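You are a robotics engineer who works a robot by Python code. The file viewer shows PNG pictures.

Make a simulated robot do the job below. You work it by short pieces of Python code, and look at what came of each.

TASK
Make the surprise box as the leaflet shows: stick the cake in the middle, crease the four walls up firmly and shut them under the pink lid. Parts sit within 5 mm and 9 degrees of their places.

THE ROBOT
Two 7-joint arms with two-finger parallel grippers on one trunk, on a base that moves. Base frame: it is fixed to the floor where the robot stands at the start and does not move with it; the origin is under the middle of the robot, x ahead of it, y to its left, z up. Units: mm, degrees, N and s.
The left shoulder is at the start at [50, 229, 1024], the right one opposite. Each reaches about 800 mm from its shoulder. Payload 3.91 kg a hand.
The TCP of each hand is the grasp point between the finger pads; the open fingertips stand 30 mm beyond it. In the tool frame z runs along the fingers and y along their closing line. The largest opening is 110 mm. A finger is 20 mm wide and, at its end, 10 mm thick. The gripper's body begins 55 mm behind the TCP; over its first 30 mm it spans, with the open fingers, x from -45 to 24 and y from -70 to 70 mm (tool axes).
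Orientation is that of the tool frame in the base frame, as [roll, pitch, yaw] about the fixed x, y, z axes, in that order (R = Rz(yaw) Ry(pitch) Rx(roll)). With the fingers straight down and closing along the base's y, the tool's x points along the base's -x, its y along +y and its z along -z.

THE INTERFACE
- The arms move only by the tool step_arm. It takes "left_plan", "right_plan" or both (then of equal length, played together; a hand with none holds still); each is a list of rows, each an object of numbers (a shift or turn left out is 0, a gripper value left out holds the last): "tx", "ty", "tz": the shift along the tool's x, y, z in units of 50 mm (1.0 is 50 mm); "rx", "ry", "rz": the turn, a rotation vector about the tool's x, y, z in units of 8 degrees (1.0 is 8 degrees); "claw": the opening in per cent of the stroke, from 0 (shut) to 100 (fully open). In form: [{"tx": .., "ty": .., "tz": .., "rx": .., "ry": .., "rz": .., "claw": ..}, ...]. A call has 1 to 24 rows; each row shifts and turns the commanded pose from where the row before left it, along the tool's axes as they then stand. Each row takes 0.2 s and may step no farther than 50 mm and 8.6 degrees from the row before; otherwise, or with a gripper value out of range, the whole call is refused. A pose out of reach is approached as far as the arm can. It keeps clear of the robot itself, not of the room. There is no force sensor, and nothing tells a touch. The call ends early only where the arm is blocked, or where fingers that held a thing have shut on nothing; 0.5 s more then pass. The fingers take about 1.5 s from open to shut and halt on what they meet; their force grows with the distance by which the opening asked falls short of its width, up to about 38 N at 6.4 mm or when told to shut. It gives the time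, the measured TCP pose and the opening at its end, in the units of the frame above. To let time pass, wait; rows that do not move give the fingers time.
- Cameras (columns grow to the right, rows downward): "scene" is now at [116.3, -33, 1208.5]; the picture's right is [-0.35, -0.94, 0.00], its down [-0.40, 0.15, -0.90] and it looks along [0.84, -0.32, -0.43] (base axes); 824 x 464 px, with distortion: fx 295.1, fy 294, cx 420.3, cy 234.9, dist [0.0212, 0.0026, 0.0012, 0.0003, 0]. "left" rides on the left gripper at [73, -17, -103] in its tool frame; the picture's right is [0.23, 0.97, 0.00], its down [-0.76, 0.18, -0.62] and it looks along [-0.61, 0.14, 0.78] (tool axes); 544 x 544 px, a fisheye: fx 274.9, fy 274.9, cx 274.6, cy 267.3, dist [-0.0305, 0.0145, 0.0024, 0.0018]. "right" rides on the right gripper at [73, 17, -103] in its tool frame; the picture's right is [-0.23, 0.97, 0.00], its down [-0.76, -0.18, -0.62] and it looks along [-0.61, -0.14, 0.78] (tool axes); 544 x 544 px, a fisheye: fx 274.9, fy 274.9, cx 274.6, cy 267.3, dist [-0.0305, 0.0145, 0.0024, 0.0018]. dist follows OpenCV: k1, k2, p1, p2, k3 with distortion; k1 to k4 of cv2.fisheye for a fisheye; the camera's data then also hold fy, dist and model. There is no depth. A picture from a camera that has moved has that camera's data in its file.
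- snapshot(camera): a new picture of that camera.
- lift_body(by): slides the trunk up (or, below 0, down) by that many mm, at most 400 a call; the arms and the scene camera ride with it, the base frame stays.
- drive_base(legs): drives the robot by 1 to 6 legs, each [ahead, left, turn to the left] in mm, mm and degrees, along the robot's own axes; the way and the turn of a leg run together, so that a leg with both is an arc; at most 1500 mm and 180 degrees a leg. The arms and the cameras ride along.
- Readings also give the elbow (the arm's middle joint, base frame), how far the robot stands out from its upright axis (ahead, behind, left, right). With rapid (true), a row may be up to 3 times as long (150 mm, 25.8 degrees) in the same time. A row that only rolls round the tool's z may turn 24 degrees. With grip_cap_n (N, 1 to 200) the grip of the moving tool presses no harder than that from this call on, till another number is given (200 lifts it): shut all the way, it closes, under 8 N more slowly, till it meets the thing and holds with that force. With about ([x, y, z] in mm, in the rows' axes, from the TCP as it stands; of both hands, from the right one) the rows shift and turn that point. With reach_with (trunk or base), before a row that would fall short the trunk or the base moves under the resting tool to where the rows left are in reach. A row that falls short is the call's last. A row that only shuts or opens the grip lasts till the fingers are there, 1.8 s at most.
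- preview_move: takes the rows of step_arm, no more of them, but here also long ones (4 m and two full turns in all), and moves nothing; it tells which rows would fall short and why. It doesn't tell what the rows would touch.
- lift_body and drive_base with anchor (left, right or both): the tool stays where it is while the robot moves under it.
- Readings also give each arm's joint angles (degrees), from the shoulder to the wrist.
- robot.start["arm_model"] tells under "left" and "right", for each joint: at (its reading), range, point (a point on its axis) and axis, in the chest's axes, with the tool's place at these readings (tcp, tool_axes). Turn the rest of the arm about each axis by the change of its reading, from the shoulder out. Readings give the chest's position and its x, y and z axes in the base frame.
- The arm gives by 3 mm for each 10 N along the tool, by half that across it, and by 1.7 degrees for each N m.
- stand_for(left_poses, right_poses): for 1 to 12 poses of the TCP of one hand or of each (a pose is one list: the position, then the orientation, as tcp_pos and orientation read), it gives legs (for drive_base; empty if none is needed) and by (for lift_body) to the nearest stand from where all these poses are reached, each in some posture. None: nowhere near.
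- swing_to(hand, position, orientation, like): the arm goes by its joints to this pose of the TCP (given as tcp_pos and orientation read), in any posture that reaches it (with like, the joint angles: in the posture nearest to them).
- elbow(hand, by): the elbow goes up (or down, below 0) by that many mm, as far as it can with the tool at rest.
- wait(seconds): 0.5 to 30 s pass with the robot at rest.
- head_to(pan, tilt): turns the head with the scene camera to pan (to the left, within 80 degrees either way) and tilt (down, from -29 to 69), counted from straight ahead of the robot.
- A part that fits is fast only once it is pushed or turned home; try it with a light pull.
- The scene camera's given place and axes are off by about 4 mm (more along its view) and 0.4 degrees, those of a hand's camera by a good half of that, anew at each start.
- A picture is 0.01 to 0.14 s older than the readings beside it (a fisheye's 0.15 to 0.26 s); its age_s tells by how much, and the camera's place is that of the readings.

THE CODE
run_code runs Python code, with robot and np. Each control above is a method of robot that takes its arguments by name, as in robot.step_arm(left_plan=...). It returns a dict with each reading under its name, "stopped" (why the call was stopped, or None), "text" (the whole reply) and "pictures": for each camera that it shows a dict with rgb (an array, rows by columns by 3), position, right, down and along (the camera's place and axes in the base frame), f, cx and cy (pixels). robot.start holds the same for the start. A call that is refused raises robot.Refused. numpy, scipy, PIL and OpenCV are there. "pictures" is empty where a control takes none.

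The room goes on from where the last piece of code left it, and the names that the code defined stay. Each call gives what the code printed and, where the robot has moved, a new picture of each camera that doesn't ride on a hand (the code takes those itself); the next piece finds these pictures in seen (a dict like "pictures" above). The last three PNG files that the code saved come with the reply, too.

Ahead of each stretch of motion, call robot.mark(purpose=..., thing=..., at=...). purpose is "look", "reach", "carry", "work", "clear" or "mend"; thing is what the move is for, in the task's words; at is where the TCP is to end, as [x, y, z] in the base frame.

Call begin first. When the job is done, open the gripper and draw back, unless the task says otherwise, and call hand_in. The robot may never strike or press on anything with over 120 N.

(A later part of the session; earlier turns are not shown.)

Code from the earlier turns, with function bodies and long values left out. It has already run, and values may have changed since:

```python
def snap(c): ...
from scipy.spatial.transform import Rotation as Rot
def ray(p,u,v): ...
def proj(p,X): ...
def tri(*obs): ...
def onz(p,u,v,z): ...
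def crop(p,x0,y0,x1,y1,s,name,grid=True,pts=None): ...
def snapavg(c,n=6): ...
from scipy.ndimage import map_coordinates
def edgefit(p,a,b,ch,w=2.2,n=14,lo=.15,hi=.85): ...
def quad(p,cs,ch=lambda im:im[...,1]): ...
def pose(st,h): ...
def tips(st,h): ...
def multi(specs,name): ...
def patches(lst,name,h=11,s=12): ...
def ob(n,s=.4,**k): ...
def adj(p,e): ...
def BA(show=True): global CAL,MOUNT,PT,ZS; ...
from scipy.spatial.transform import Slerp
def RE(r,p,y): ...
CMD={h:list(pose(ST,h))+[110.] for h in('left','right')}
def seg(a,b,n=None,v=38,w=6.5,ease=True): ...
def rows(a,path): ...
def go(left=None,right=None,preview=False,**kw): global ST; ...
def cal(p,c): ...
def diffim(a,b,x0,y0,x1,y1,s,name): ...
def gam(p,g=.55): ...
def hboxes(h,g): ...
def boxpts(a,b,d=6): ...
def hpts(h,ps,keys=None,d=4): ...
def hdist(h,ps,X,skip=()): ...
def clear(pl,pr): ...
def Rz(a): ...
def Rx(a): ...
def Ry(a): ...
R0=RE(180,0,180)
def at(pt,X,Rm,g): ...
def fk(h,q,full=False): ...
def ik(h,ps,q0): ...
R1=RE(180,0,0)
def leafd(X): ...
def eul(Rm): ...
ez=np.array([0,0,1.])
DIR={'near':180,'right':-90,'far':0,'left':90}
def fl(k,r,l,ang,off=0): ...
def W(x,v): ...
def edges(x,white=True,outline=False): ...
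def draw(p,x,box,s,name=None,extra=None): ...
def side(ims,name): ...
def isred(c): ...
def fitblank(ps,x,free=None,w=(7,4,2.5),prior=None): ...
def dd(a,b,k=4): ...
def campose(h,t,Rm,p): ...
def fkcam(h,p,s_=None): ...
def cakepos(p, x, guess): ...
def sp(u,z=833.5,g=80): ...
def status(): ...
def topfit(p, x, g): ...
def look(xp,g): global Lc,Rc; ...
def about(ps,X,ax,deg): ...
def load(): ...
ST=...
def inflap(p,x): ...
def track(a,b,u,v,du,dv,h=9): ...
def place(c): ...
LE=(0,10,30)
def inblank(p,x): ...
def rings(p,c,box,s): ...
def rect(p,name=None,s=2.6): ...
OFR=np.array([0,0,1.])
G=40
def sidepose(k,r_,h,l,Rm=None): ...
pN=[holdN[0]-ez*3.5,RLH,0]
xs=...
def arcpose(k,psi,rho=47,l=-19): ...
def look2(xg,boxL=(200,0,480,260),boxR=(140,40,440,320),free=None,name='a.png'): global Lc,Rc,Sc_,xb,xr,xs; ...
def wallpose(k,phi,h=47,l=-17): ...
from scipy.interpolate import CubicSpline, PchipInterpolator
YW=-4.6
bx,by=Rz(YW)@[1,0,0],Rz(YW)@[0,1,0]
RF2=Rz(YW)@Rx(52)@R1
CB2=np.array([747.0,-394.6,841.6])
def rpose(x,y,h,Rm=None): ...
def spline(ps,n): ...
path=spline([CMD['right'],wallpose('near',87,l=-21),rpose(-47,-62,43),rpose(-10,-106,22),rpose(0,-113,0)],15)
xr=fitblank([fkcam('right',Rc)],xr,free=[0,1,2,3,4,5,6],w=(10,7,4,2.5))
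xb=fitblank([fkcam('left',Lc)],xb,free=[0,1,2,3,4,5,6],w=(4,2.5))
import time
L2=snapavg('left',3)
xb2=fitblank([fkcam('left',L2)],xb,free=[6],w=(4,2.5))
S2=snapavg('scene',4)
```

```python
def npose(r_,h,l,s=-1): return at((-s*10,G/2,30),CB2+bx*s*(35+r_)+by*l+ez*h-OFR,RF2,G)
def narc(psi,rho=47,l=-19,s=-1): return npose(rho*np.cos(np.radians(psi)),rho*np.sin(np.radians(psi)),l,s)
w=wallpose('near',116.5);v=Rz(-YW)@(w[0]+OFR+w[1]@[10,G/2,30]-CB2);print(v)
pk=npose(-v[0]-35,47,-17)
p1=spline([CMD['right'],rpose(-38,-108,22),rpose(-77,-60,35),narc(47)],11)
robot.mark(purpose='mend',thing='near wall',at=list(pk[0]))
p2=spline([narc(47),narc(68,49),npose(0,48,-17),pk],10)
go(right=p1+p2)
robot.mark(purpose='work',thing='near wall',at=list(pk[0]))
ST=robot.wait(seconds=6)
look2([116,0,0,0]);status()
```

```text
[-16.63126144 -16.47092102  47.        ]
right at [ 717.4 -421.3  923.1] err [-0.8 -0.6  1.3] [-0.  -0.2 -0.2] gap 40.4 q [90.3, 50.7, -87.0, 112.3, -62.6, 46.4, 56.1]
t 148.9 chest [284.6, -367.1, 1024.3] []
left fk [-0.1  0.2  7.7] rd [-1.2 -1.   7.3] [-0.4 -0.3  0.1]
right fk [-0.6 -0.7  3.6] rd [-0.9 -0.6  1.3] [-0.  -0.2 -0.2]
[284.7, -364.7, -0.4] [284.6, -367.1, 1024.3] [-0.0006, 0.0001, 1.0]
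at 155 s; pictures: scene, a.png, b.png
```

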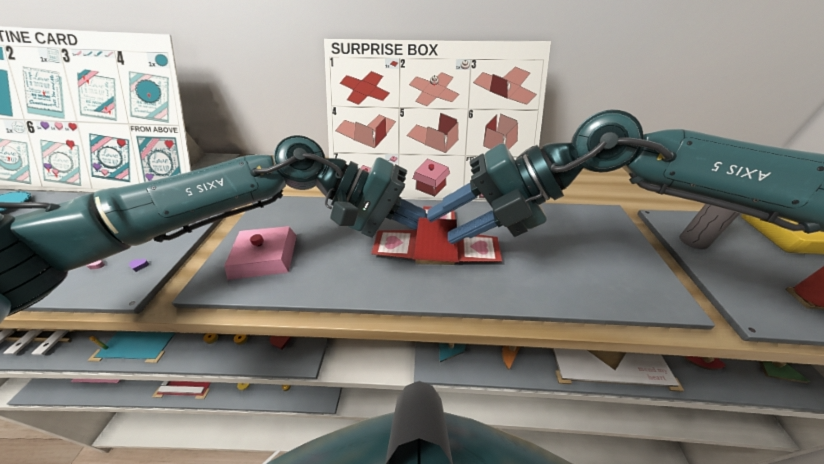

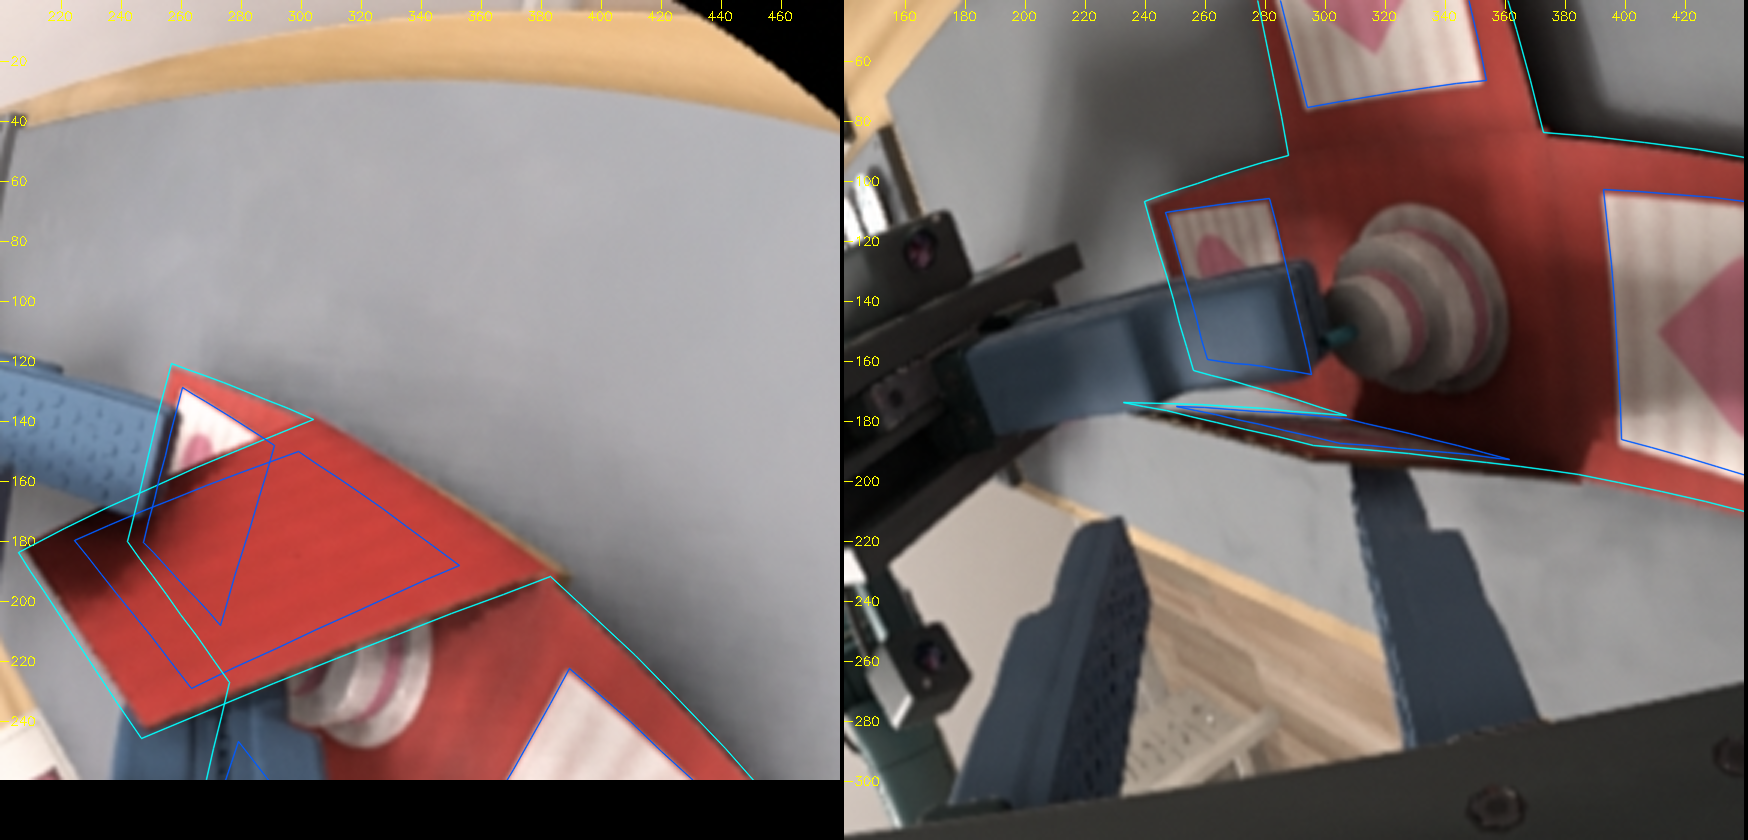

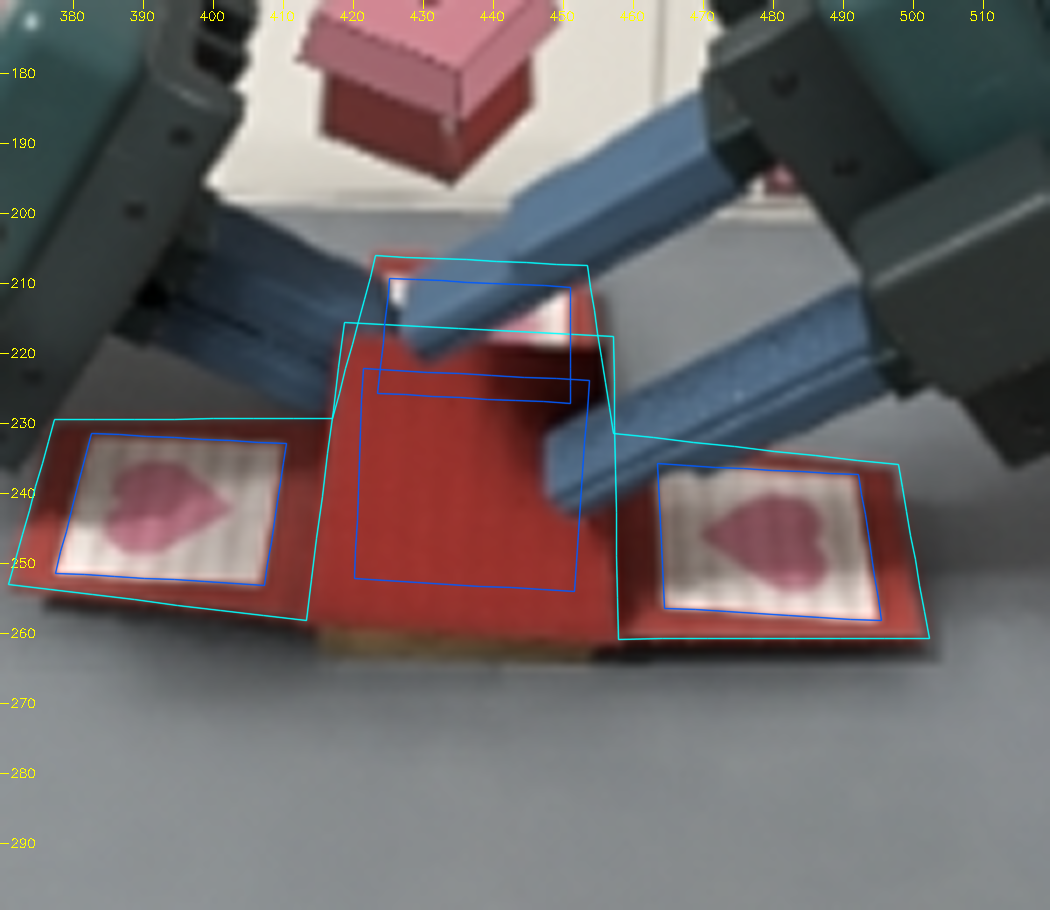

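```python
p=spline([pk,npose(0,48,-17),narc(68,49),narc(46)],8)
robot.mark(purpose='clear',thing='near wall',at=list(p[-1][0]))
go(right=p)
def scanang(p,x,k,lo=30,hi=130):
    im=p['rgb'].astype(float);best=[]
    for a in np.arange(lo,hi,.5):
        z=x.copy();z[6+k]=a;sc=0;E=edges(z)[4*k:4*k+4];cen=np.mean([e[2] for e in E],0)
        P=np.vstack([np.linspace(e[2],e[3],9)[1:-1] for e in E])
        pi=proj(p,cen+(P-cen)*.92);po=proj(p,cen+(P-cen)*1.08)
        g=lambda q:map_coordinates(im[...,1],[q[:,1],q[:,0]],order=1)
        best.append((np.clip(g(pi)-g(po),-30,60).mean(),a))
    return max(best)
for i in range(4):
    q=snap('left');print(scanang(fkcam('left',q),xb,0))
Lc=snapavg('left',3);xb[6]=scanang(fkcam('left',Lc),xb,0)[1]
xb=fitblank([fkcam('left',Lc)],xb,free=[0,1,2,3,4,5,6],w=(4,2.5))
draw(fkcam('left',Lc),xb,(200,30,500,340),3,'a.png');
```

```text
right at [ 667.5 -421.1  910. ] err [ 0.3 -2.5  1.4] [-0.  -0.3 -0.3] gap 40.5 q [91.3, 55.5, -91.0, 124.0, -68.8, 40.7, 63.4]
t 156.8 chest [285.1, -367.7, 1023.9] []
(np.float64(37.62742559847124), np.float64(66.5))
(np.float64(39.52475108700869), np.float64(66.5))
(np.float64(37.75326525291606), np.float64(66.5))
(np.float64(38.117194269836034), np.float64(66.5))
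fit [ 747.2 -399.7  843.9   -0.1   -0.6   -4.7   66.8    0.     0.     0. ] n [17, 28, 0, 22] rms 0.2
at 157 s; pictures: scene, a.png
```

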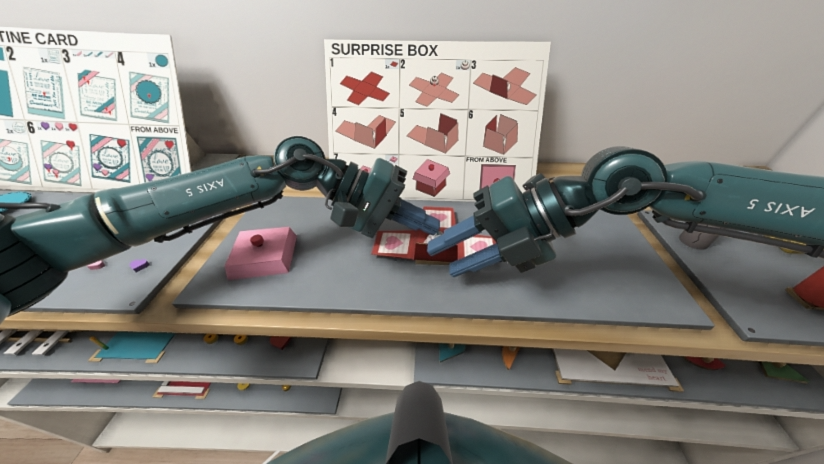

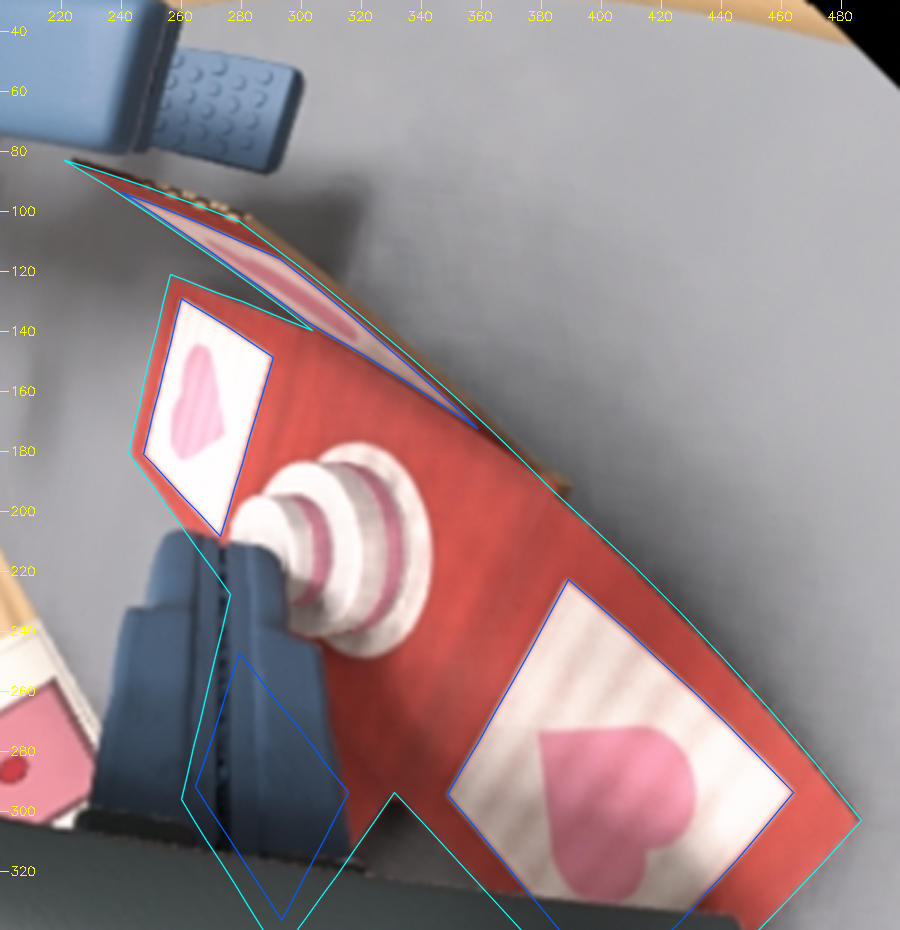

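```python
ST=robot.wait(seconds=2)
Lc=snapavg('left',3);xb[6]=scanang(fkcam('left',Lc),xb,0)[1]
xb=fitblank([fkcam('left',Lc)],xb,free=[0,1,2,3,4,5,6],w=(4,2.5))
print(ST['text'])
Rc=snapavg('right',4)
crop(Rc,220,20,460,260,4,'a.png')
crop(Lc,280,110,420,220,7,'b.png')
```

```text
fit [ 747.2 -399.7  843.9   -0.1   -0.6   -4.7   66.8    0.     0.     0. ] n [17, 25, 0, 22] rms 0.19
time: 158.8
left_tcp_pos: [753.9, -372.1, 892.6]
left_orientation: [-119.6, 0.3, 177.3]
left_finger_gap: 0.0
left_joint angles: [77.4, 38.4, -80.2, 97.3, -56.6, 46.4, -141.7]
left_elbow: [585.3, 39.1, 972.8]
right_tcp_pos: [667.6, -421.0, 910.3]
right_orientation: [-128.0, -0.3, -4.7]
right_finger_gap: 40.5
right_joint angles: [91.3, 55.5, -90.9, 123.9, -68.8, 40.8, 63.3]
right_elbow: [525.0, -841.8, 1028.2]
trunk travel left (down, up): [-244.0, 259.0]
robot x, y, heading: [284.7, -364.7, -0.4]
stands out: [528.0, 295.0, 472.0, 532.0]
chest position: [285.1, -367.7, 1023.9]
chest axes: [[1.0, -0.0039, 0.0005], [0.0039, 1.0, -0.0001], [-0.0005, 0.0001, 1.0]]
head pan, tilt: [0.0, 42.0]
at 159 s; pictures: scene, a.png, b.png
```

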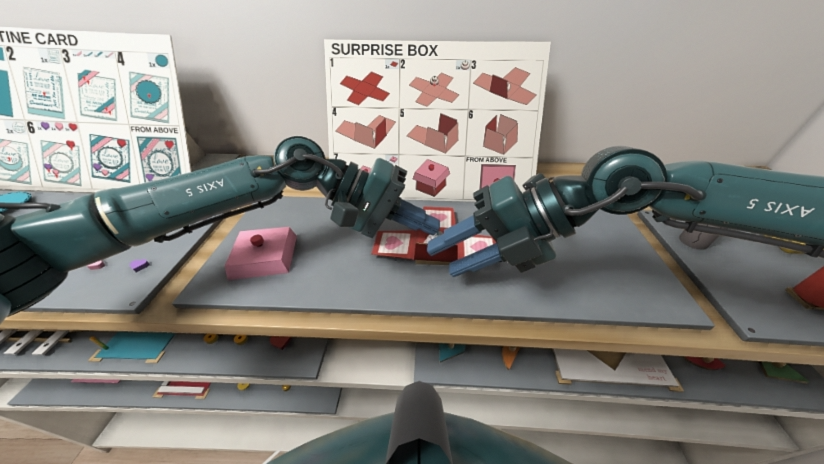

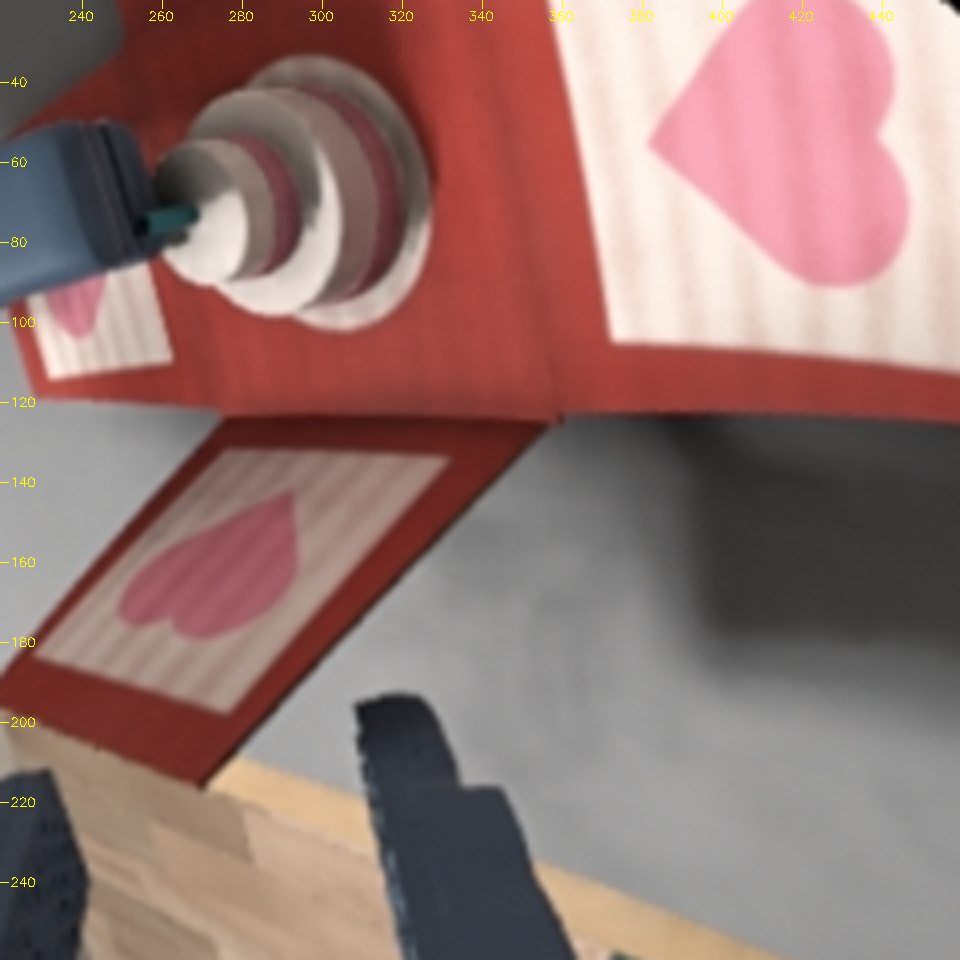

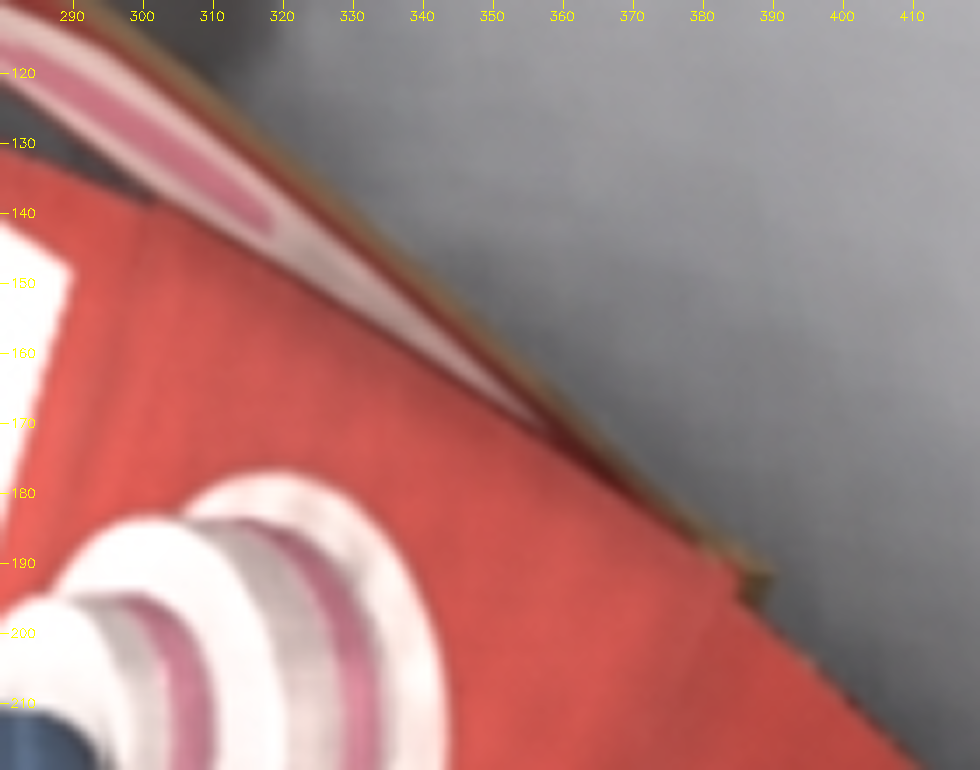

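```python
def inb(X,x): return (np.array(X)-x[:3])@Rot.from_euler('xyz',x[3:6],degrees=True).as_matrix()
tl,Rl=fk('left',ST['left_joint angles'])[:2]
print('LE now',inb(tl+Rl@np.array(LE),xb).round(1))
RLB=Rz(YW)@Rx(-60)@R0
LEc=pN[0]+pN[1]@np.array(LE)
pB=at(LE,LEc+bx*2+by*19.5+ez*(-22.6+1.5),RLB,0)
print({k:hpts('left',pB,keys=[k])[:,2].min().round(1) for k in hboxes('left',0)})
print(hboxes('left',0))
P=hpts('left',pB);m=(abs(P[:,0]-737)<55)&(abs(P[:,1]+114)<55);print('over lid',P[m,2].min() if m.any() else None)
act=[pB[0]+[0,0,6],pB[1],0]
P=inb(hpts('left',act,d=1,keys=['tip+','tip-','fin+','fin-']),xb);m=(P[:,1]<33)&(P[:,2]>3)
print('max near angle',(90+np.degrees(np.arctan2(P[m,0]+35,P[m,2]))).min())
# finger poses for the deep fold
def deep(phi,rho=42,l=-14,s=-1):
    a=np.radians(phi-90);return npose(-rho*np.sin(a),rho*np.cos(a)+7.9,l,s)
for ph in(116,125,135):
    d_=deep(ph);print(ph,(Rz(-YW)@(d_[0]+OFR+d_[1]@[10,G/2,30]-CB2)).round(1),clear(act,d_),leafd(hpts('right',d_)))
```

```text
LE now [ 6.3  7.3 23.8]
{'tip+': np.float64(840.5), 'tip-': np.float64(849.2), 'fin+': np.float64(850.2), 'fin-': np.float64(863.2), 'slide': np.float64(843.2), 'body': np.float64(843.2), 'wrist': np.float64(883.8), 'joint': np.float64(902.8), 'cam': np.float64(905.6), 'brk': np.float64(915.2)}
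{'tip+': (array([-10.,   0.,   2.]), array([10., 10., 30.])), 'tip-': (array([-10., -10.,   2.]), array([10., -0., 30.])), 'fin+': (array([-10.,   0., -55.]), array([10., 15.,  2.])), 'fin-': (array([-10., -15., -55.]), array([10., -0.,  2.])), 'slide': (array([-15., -56., -70.]), array([ 15.,  56., -55.])), 'body': (array([ -45.,  -56., -102.]), array([ 24.,  56., -55.])), 'wrist': (array([ -35.,  -35., -150.]), array([  35.,   35., -100.])), 'joint': (array([ -42.,  -42., -225.]), array([  42.,   42., -150.])), 'cam': (array([  58.,  -39., -130.]), array([ 98.,   3., -88.])), 'brk': (array([  24.,  -24., -122.]), array([  60.,    0., -102.]))}
over lid 921.537187078898
max near angle 139.52814995306943
116 [-16.6 -14.   45.6] (38.0, 'tip+', 'R') 131.3
125 [-10.9 -14.   42.3] (34.2, 'tip+', 'R') 124.7
135 [ -5.3 -14.   37.6] (30.5, 'tip+', 'R') 117.5
at 159 s; pictures: none, as the robot has not moved
```

```python
up=lambda p,d:[p[0]+np.array(d,float),p[1],p[2]]
pB=at(LE,LEc+bx*1.5+by*20.3+ez*(-22.6+1.0),RLB,0)
p=seg(pN,up(pN,[0,1,9]),2)+spline([up(pN,[0,1,9]),up(pB,[0,-4,28]),up(pB,[0,0.5,15]),pB],8)
robot.mark(purpose='reach',thing='box base (hold it down)',at=list(pB[0]))
go(left=p)
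Lc=snapavg('left',3);Rc=snapavg('right',3)
xb=fitblank([fkcam('left',Lc)],xb,free=[0,1,2,3,4,5,6],w=(9,4,2.5))
tl,Rl=fk('left',ST['left_joint angles'])[:2];print('LE now',inb(tl+Rl@np.array(LE),xb).round(1));status()
xr[6]=66.8;xr=fitblank([fkcam('right',Rc)],xr,free=[0,1,2,3,4,5,6],w=(9,4,2.5))
side([draw(fkcam('left',Lc),xb,(150,20,450,320),3),draw(fkcam('right',Rc),xr,(140,0,440,300),3)],'a.png')
```

```text
left at [ 756.7 -350.3  868.5] err [-2.1  0.7  4.8] [-0.3 -0.3 -0.2] gap 0.1 q [73.5, 39.9, -78.5, 95.0, -54.9, 50.0, -148.5]
t 161.0 chest [285.1, -367.8, 1024.0] []
fit [ 745.9 -398.1  843.6   -0.1   -0.    -4.6   66.2    0.     0.     0. ] n [9, 23, 0, 20] rms 0.17
LE now [ 8.2 26.7  0.7]
left fk [-1.  -0.2  4.2] rd [-2.1  0.7  4.8] [-0.3 -0.3 -0.2]
right fk [ 1.1 -3.1  1.4] rd [ 0.5 -2.5  1.8] [-0.  -0.4 -0.1]
[284.7, -364.7, -0.4] [285.1, -367.8, 1024.0] [-0.0005, 0.0, 1.0]
fit [ 746.6 -394.7  842.8    0.2   -1.1   -4.7   67.7    0.     0.     0. ] n [28, 23, 4, 15] rms 0.22
at 161 s; pictures: scene, a.png
```

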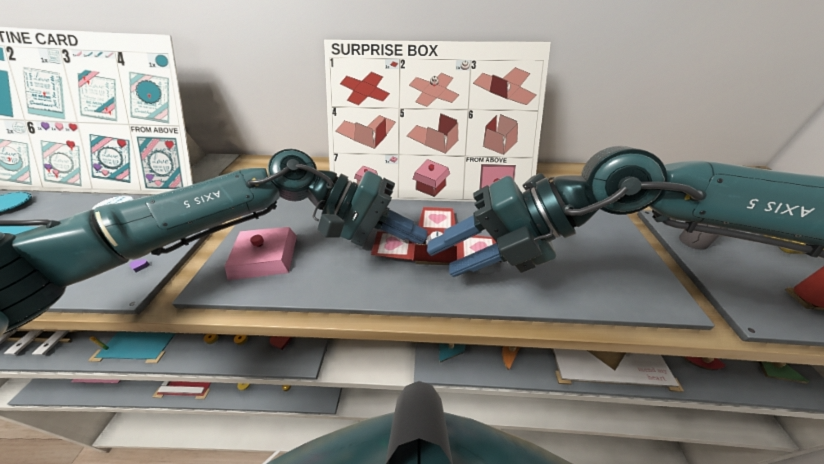

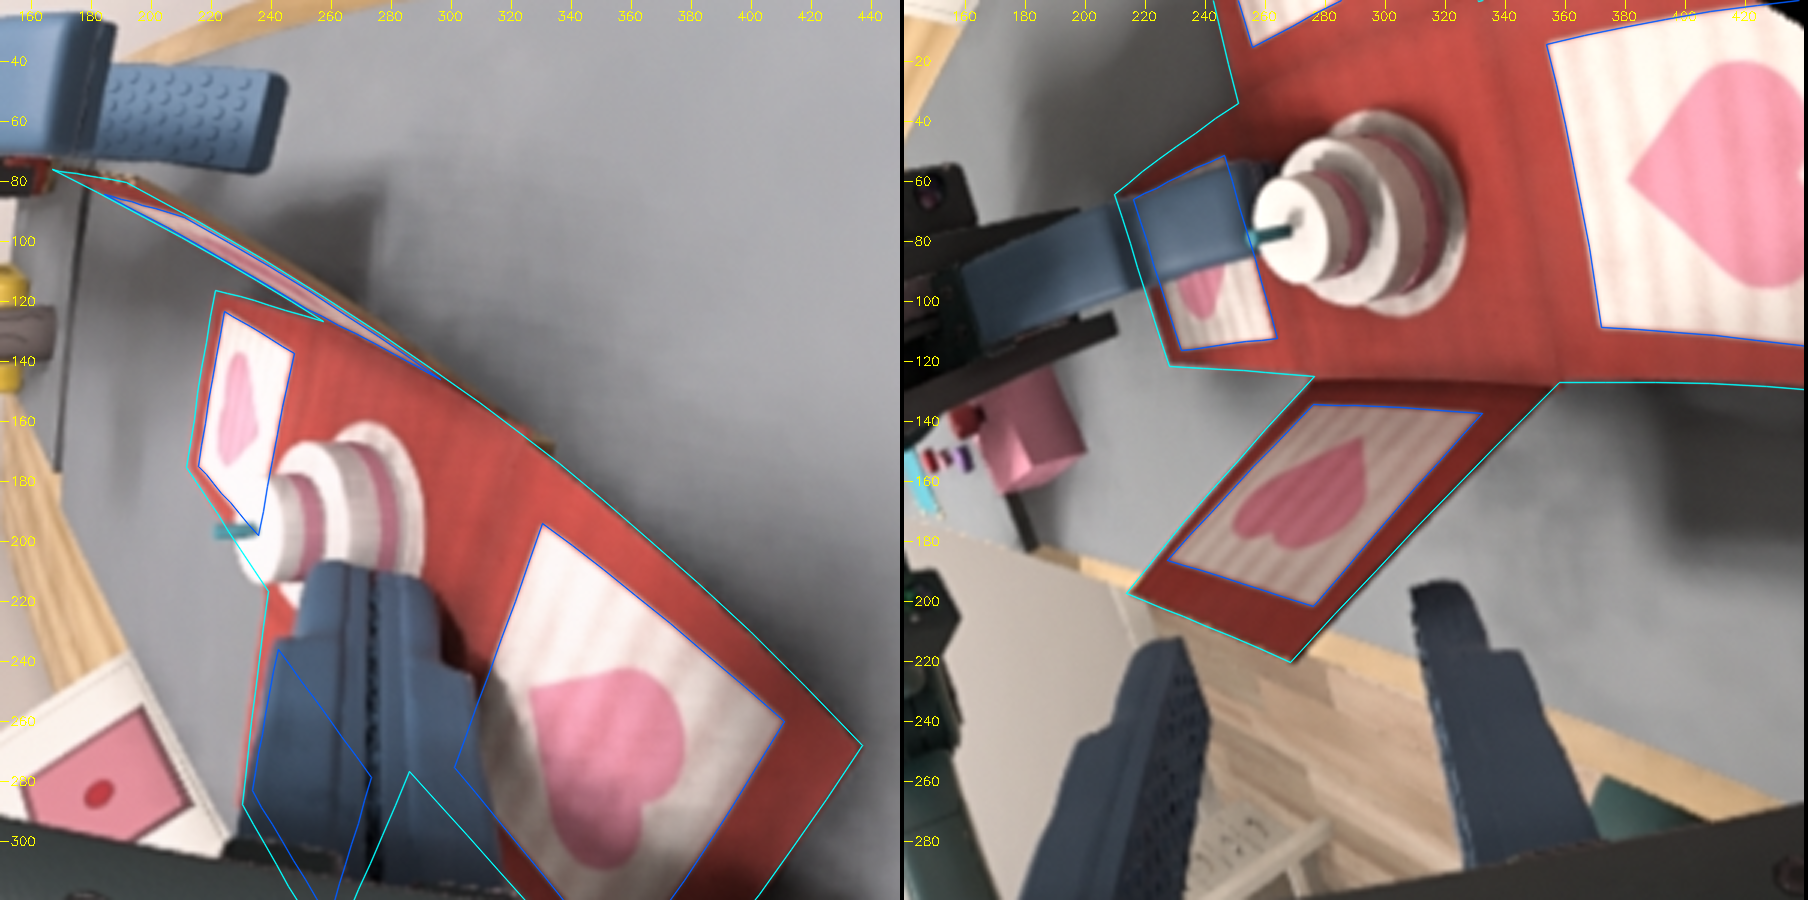

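```python
pB=up(pB,[0,0,-1.5])
p=spline([narc(46),narc(68,49),npose(0,49,-16),deep(112),deep(133)],14)
robot.mark(purpose='work',thing='near wall',at=list(p[-1][0]))
go(left=[pB],right=p)
def look3(xg,boxL=(150,20,450,320),boxR=(150,40,450,340),free=[0,1,2,5],name='a.png'):
    global Lc,Rc,Sc_,xb,xr
    Lc=snapavg('left',3);Rc=snapavg('right',3);Sc_=snapavg('scene',2)
    xb[6:]=xg;xr[6:]=xg;xs[6:]=xg
    pr=[.15]*6+[.02]*4
    xb=fitblank([fkcam('left',Lc)],xb,free=free,w=(5,4,2.5),prior=pr);xr=fitblank([fkcam('right',Rc)],xr,free=free,w=(7,4,2.5),prior=pr)
    side([draw(fkcam('left',Lc),xb,boxL,3),draw(fkcam('right',Rc),xr,boxR,3)],name)
look3([133,0,0,0]);status()
```

```text
left at [ 758.3 -351.3  867. ] err [-0.5 -0.3  4.8] [-0.6 -0.3 -0. ] gap 0.0 q [74.3, 39.9, -79.6, 94.9, -53.7, 49.2, -149.3]
right at [ 727.3 -420.   916.5] err [-1.4 -1.5  3.1] [-0.  -0.3 -0.1] gap 40.5 q [89.2, 49.4, -87.5, 109.9, -62.5, 46.0, 54.1]
t 164.3 chest [285.0, -366.7, 1022.9] []
fit [ 746.4 -398.5  844.7   -0.1   -0.    -4.7  133.     0.     0.     0. ] n [2, 10, 0, 19] rms 0.56
fit [ 747.3 -394.2  842.3    0.2   -1.1   -4.8  133.     0.     0.     0. ] n [2, 28, 28, 10] rms 0.59
left fk [-0.5 -0.3  5.8] rd [-0.5 -0.3  4.8] [-0.6 -0.3 -0. ]
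right fk [ 0.5 -0.9  1.1] rd [-1.4 -1.5  3.1] [-0.  -0.3 -0.1]
[284.7, -364.7, -0.4] [285.0, -366.7, 1022.9] [-0.0009, 0.0001, 1.0]
at 164 s; pictures: scene, a.png
```

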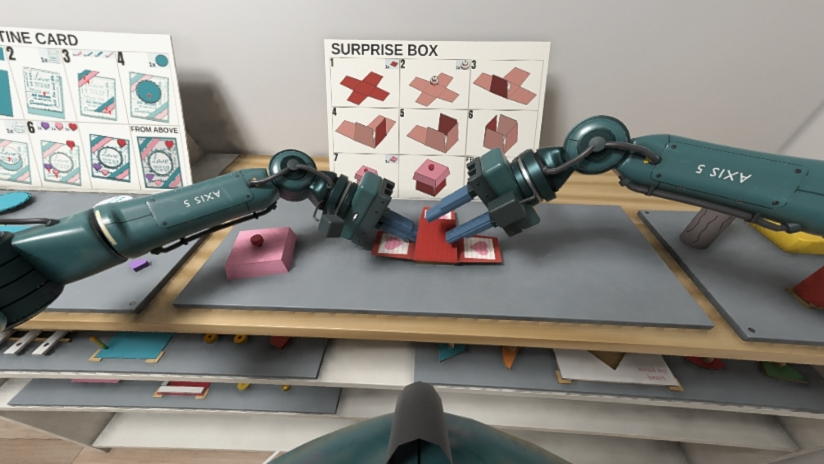

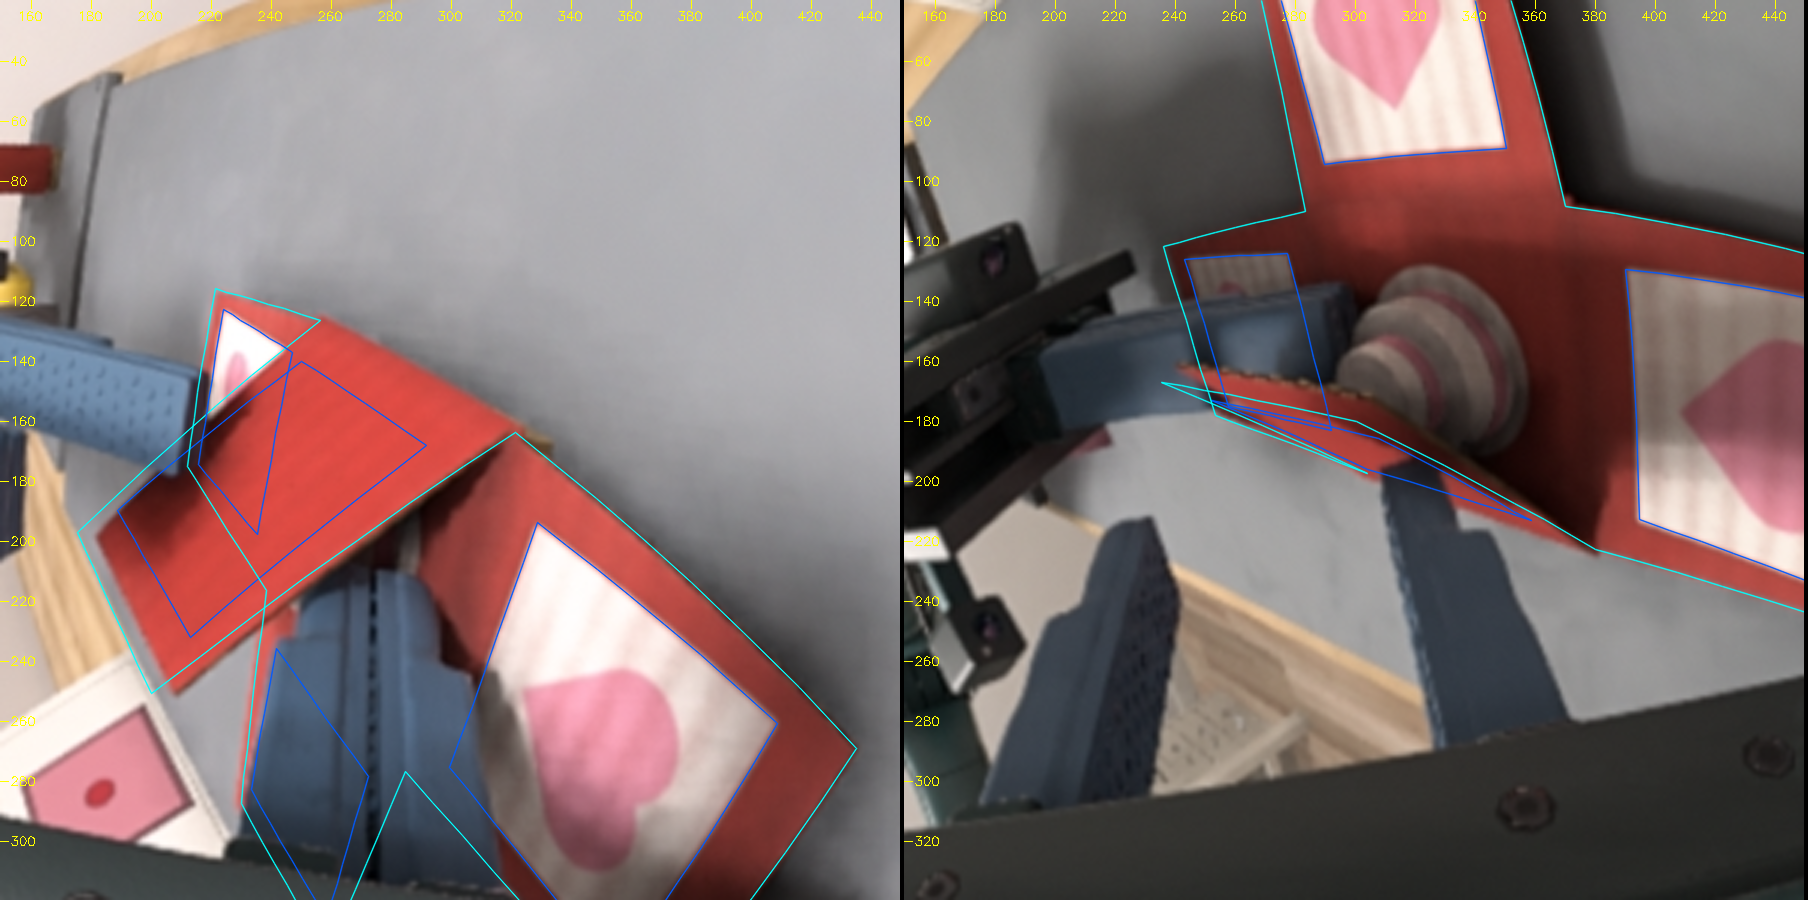

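```python
def cornerang(p,x,k,l,uv):
    A=np.arange(40,160,.25);d=[np.linalg.norm(proj(p,[W(x,fl(k,104,l,a))])[0]-uv) for a in A];return A[np.argmin(d)],round(min(d),1)
print(DIR)
KS=list(DIR) if isinstance(DIR,dict) else range(4)
for l in(29,-29): print(cornerang(fkcam('left',Lc),xb,KS[0],l,(208,251)),cornerang(fkcam('right',Rc),xr,KS[0],l,(305,170.5)))
robot.wait(seconds=2)
p=spline([deep(133),deep(112),npose(0,48,-17),narc(64,47)],10)
robot.mark(purpose='clear',thing='near wall',at=list(p[-1][0]))
go(right=p)
Rc=snapavg('right',3);xr[0]-=1;xr=fitblank([fkcam('right',Rc)],xr,free=[0,1,2,5],w=(7,4,2.5));a=scanang(fkcam('right',Rc),xr,0);print(a)
look3([a[1],0,0,0],free=[0,1,2,3,4,5,6])
```

```text
{'near': 180, 'right': -90, 'far': 0, 'left': 90}
(np.float64(159.75), np.float64(34.6)) (np.float64(137.0), np.float64(0.5))
(np.float64(136.5), np.float64(4.0)) (np.float64(159.75), np.float64(61.3))
right at [ 679.4 -421.8  917.7] err [ 0.2 -2.2  0.6] [-0.  -0.3 -0.1] gap 40.6 q [91.3, 54.5, -89.6, 121.3, -66.8, 42.5, 61.6]
t 168.8 chest [284.5, -366.4, 1026.5] []
fit [ 745.6 -393.8  844.1    0.2   -1.1   -4.6  133.     0.     0.     0. ] n [1, 28, 10, 19] rms 0.4
(np.float64(60.0), np.float64(77.5))
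fit [ 746.2 -398.   845.9    0.     0.    -4.5   74.     0.     0.     0. ] n [3, 18, 0, 19] rms 0.16
fit [ 745.6 -393.8  843.9    0.1   -1.1   -4.6   77.5    0.     0.     0. ] n [28, 28, 10, 19] rms 0.2
at 169 s; pictures: scene, a.png
```

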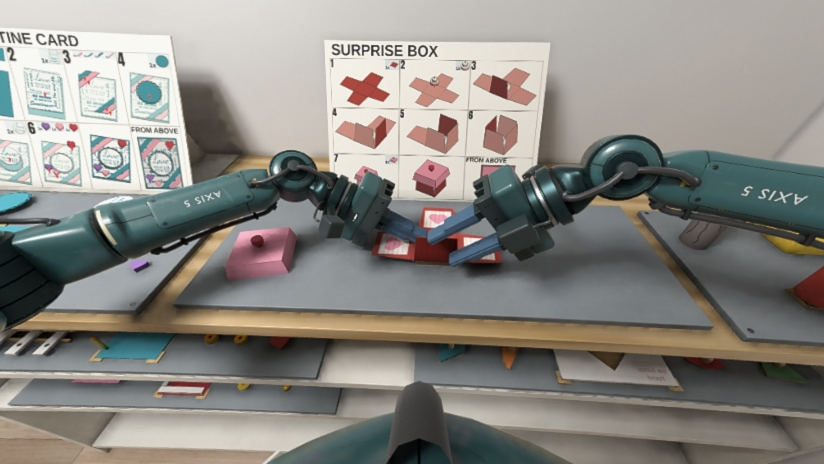

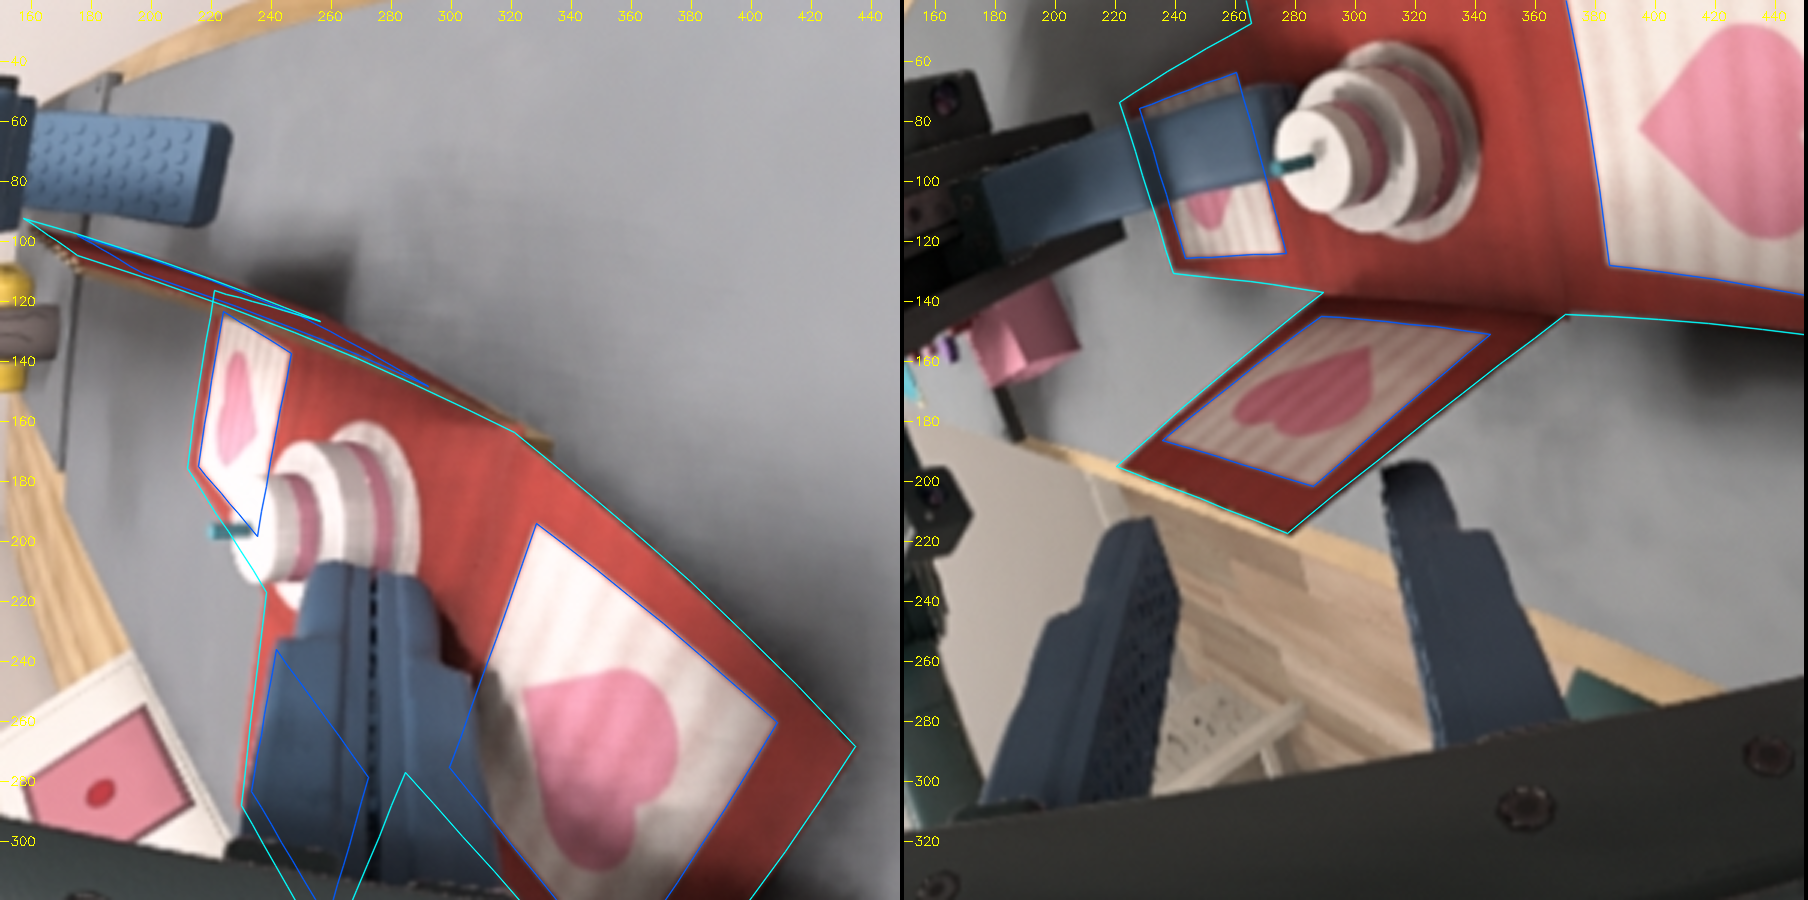

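```python
def blankpts(x,keys=('near','right','far','left'),base=True,cake=True):
    P=[]
    for i,k in enumerate(('near','right','far','left')):
        if k not in keys: continue
        for r_ in np.linspace(36,104,24):
            w_=35-6*(r_-35)/69
            P+=[fl(k,r_,l,x[6+i],-.8) for l in np.linspace(-w_,w_,24)]
    if base: P+=[[a,b,0] for a in np.linspace(-35,35,24) for b in np.linspace(-35,35,24)]
    if cake:
        for r_,h in((20.5,1.5),(17,6),(17,12.6),(10.5,17),(10.5,22.6),(5,22.6),(1.5,27),(1.5,31)): P+=[[r_*np.cos(a),r_*np.sin(a),h] for a in np.linspace(0,6.28,40)]
    return W(x,np.array(P))
xm=np.array([746.7,-394.3,843.2,0,0,YW,77.5,0,0,0])   # blank in the right arm's frame
OR=np.array([0,-1.3,1.8])                               # right arm: actual minus commanded
def pinchN(ang,y,h,g,tilt=35):
    Rm=Rz(YW)@Ry(ang-90)@Rx(tilt)@R1@Rz(-90)
    X=W(xm,np.array([-35.8,y,0])+Ry(ang-90)@[0,0,h])
    return at((-10,0,30),X-OR,Rm,g)
print(pinchN(90,0,0,10)[1].round(2))
c=CMD['right'];pre=pinchN(78,-62,9,15)
sl=Slerp([0,1],Rot.from_matrix([c[1],pre[1]]))
mid=[c[0]+np.array([2,-45,-3.]),sl(.38).as_matrix(),28]
pth=spline([c,mid,pre],15)
BP=blankpts(xm);actL=[pB[0]+[0,0,5.5],pB[1],0]
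print([hdist('right',up(p,OR),BP) for p in pth])
for q in(pinchN(78,-20,5,15),pinchN(100,-16,3,15),pinchN(100,-16,2,1)):
    print(hdist('right',up(q,OR),blankpts(xm,keys=('right',),base=False)),clear(actL,q))
go(right=pth,preview=True);print([ (j['range']) for j in robot.start['arm_model']['right']['joints']] if 'joints' in robot.start['arm_model']['right'] else robot.start['arm_model']['right'])
```

```text
[[ 0.07  1.    0.05]
 [ 0.82 -0.08  0.57]
 [ 0.57 -0.   -0.82]]
[(7.2, 'tip+'), (7.0, 'tip+'), (7.7, 'tip-'), (8.1, 'tip-'), (12.3, 'tip-'), (16.1, 'tip-'), (18.0, 'tip-'), (19.0, 'tip-'), (19.5, 'tip-'), (19.5, 'tip-'), (19.0, 'tip-'), (18.1, 'tip-'), (17.0, 'tip-'), (14.5, 'tip+'), (11.2, 'tip+')]
(7.0, 'tip+') (26.0, 'tip+', 'R')
(-0.7, 'tip+') (20.5, 'tip+', 'R')
(5.9, 'tip+') (25.9, 'tip+', 'R')
every row is in reach
{'at': [-6.8, 131.52, 35.61, 95.58, -44.39, 105.7, -151.64], 'range': [[-66.0, 170.0], [-23.0, 147.0], [-147.0, 147.0], [2.0, 144.0], [-164.0, 164.0], [-115.0, 115.0], [-172.0, 172.0]], 'point': [[50.0, -164.6, 0.0], [50.0, -229.0, 0.0], [57.3, -298.6, 61.2], [91.5, -453.4, 210.8], [176.1, -423.7, 250.6], [348.9, -330.4, 305.8], [348.9, -330.4, 250.8]], 'axis': [[0.0, -1.0, 0.0], [-0.993, 0.0, 0.1184], [0.0785, -0.7487, 0.6583], [-0.5061, 0.539, 0.6733], [0.8472, 0.457, 0.271], [-0.4748, 0.8801, 0.0], [0.0004, 0.0002, -1.0]], 'slides': [False, False, False, False, False, False, False], 'tcp': [349.0, -330.4, 115.8], 'tool_axes': [[-1.0, 0.0003, -0.0004], [0.0003, 1.0, 0.0002], [0.0004, 0.0002, -1.0]]}
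at 169 s; pictures: scene
```

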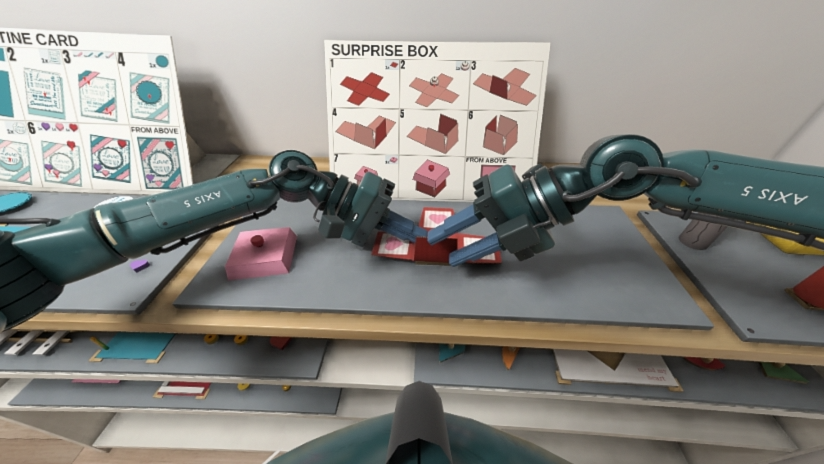

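```python
robot.mark(purpose='reach',thing='near wall crease',at=list(pinchN(78,-18,4,15)[0]))
go(right=pth)
look3([77.5,0,0,0],boxR=(130,60,430,360),free=[0,1,2,3,4,5]);status()
def tipin(h,x,pt):
    t,Rm=fk(h,ST[h+'_joint angles'])[:2];return inb(t+Rm@np.array(pt,float),x).round(1)
print(tipin('right',xr,(-10,0,30)),inb(pre[0]+OR+pre[1]@[-10,0,30],xm))
```

```text
right at [ 698.2 -458.8  882.1] err [1.  1.5 2.2] [ 0.1 -0.3  0.1] gap 14.1 q [88.9, 54.3, -87.0, 123.4, -89.5, 55.5, -20.5]
t 172.2 chest [284.5, -366.4, 1026.4] []
fit [ 746.2 -397.9  845.9    0.     0.1   -4.5   77.5    0.     0.     0. ] n [2, 16, 0, 19] rms 0.14
fit [ 746.9 -394.6  842.    -0.1   -1.3   -4.6   77.5    0.     0.     0. ] n [25, 18, 28, 15] rms 0.2
left fk [-0.9  0.3  6.9] rd [-0.2 -0.4  4.8] [-0.6 -0.3 -0.2]
right fk [0.5 1.7 2.7] rd [1.  1.5 2.2] [ 0.1 -0.3  0.1]
[284.7, -364.7, -0.4] [284.5, -366.4, 1026.4] [-0.0007, 0.0, 1.0]
[-37.2 -58.7  11.7] [-37.67120522 -62.           8.80332841]
at 172 s; pictures: scene, a.png
```

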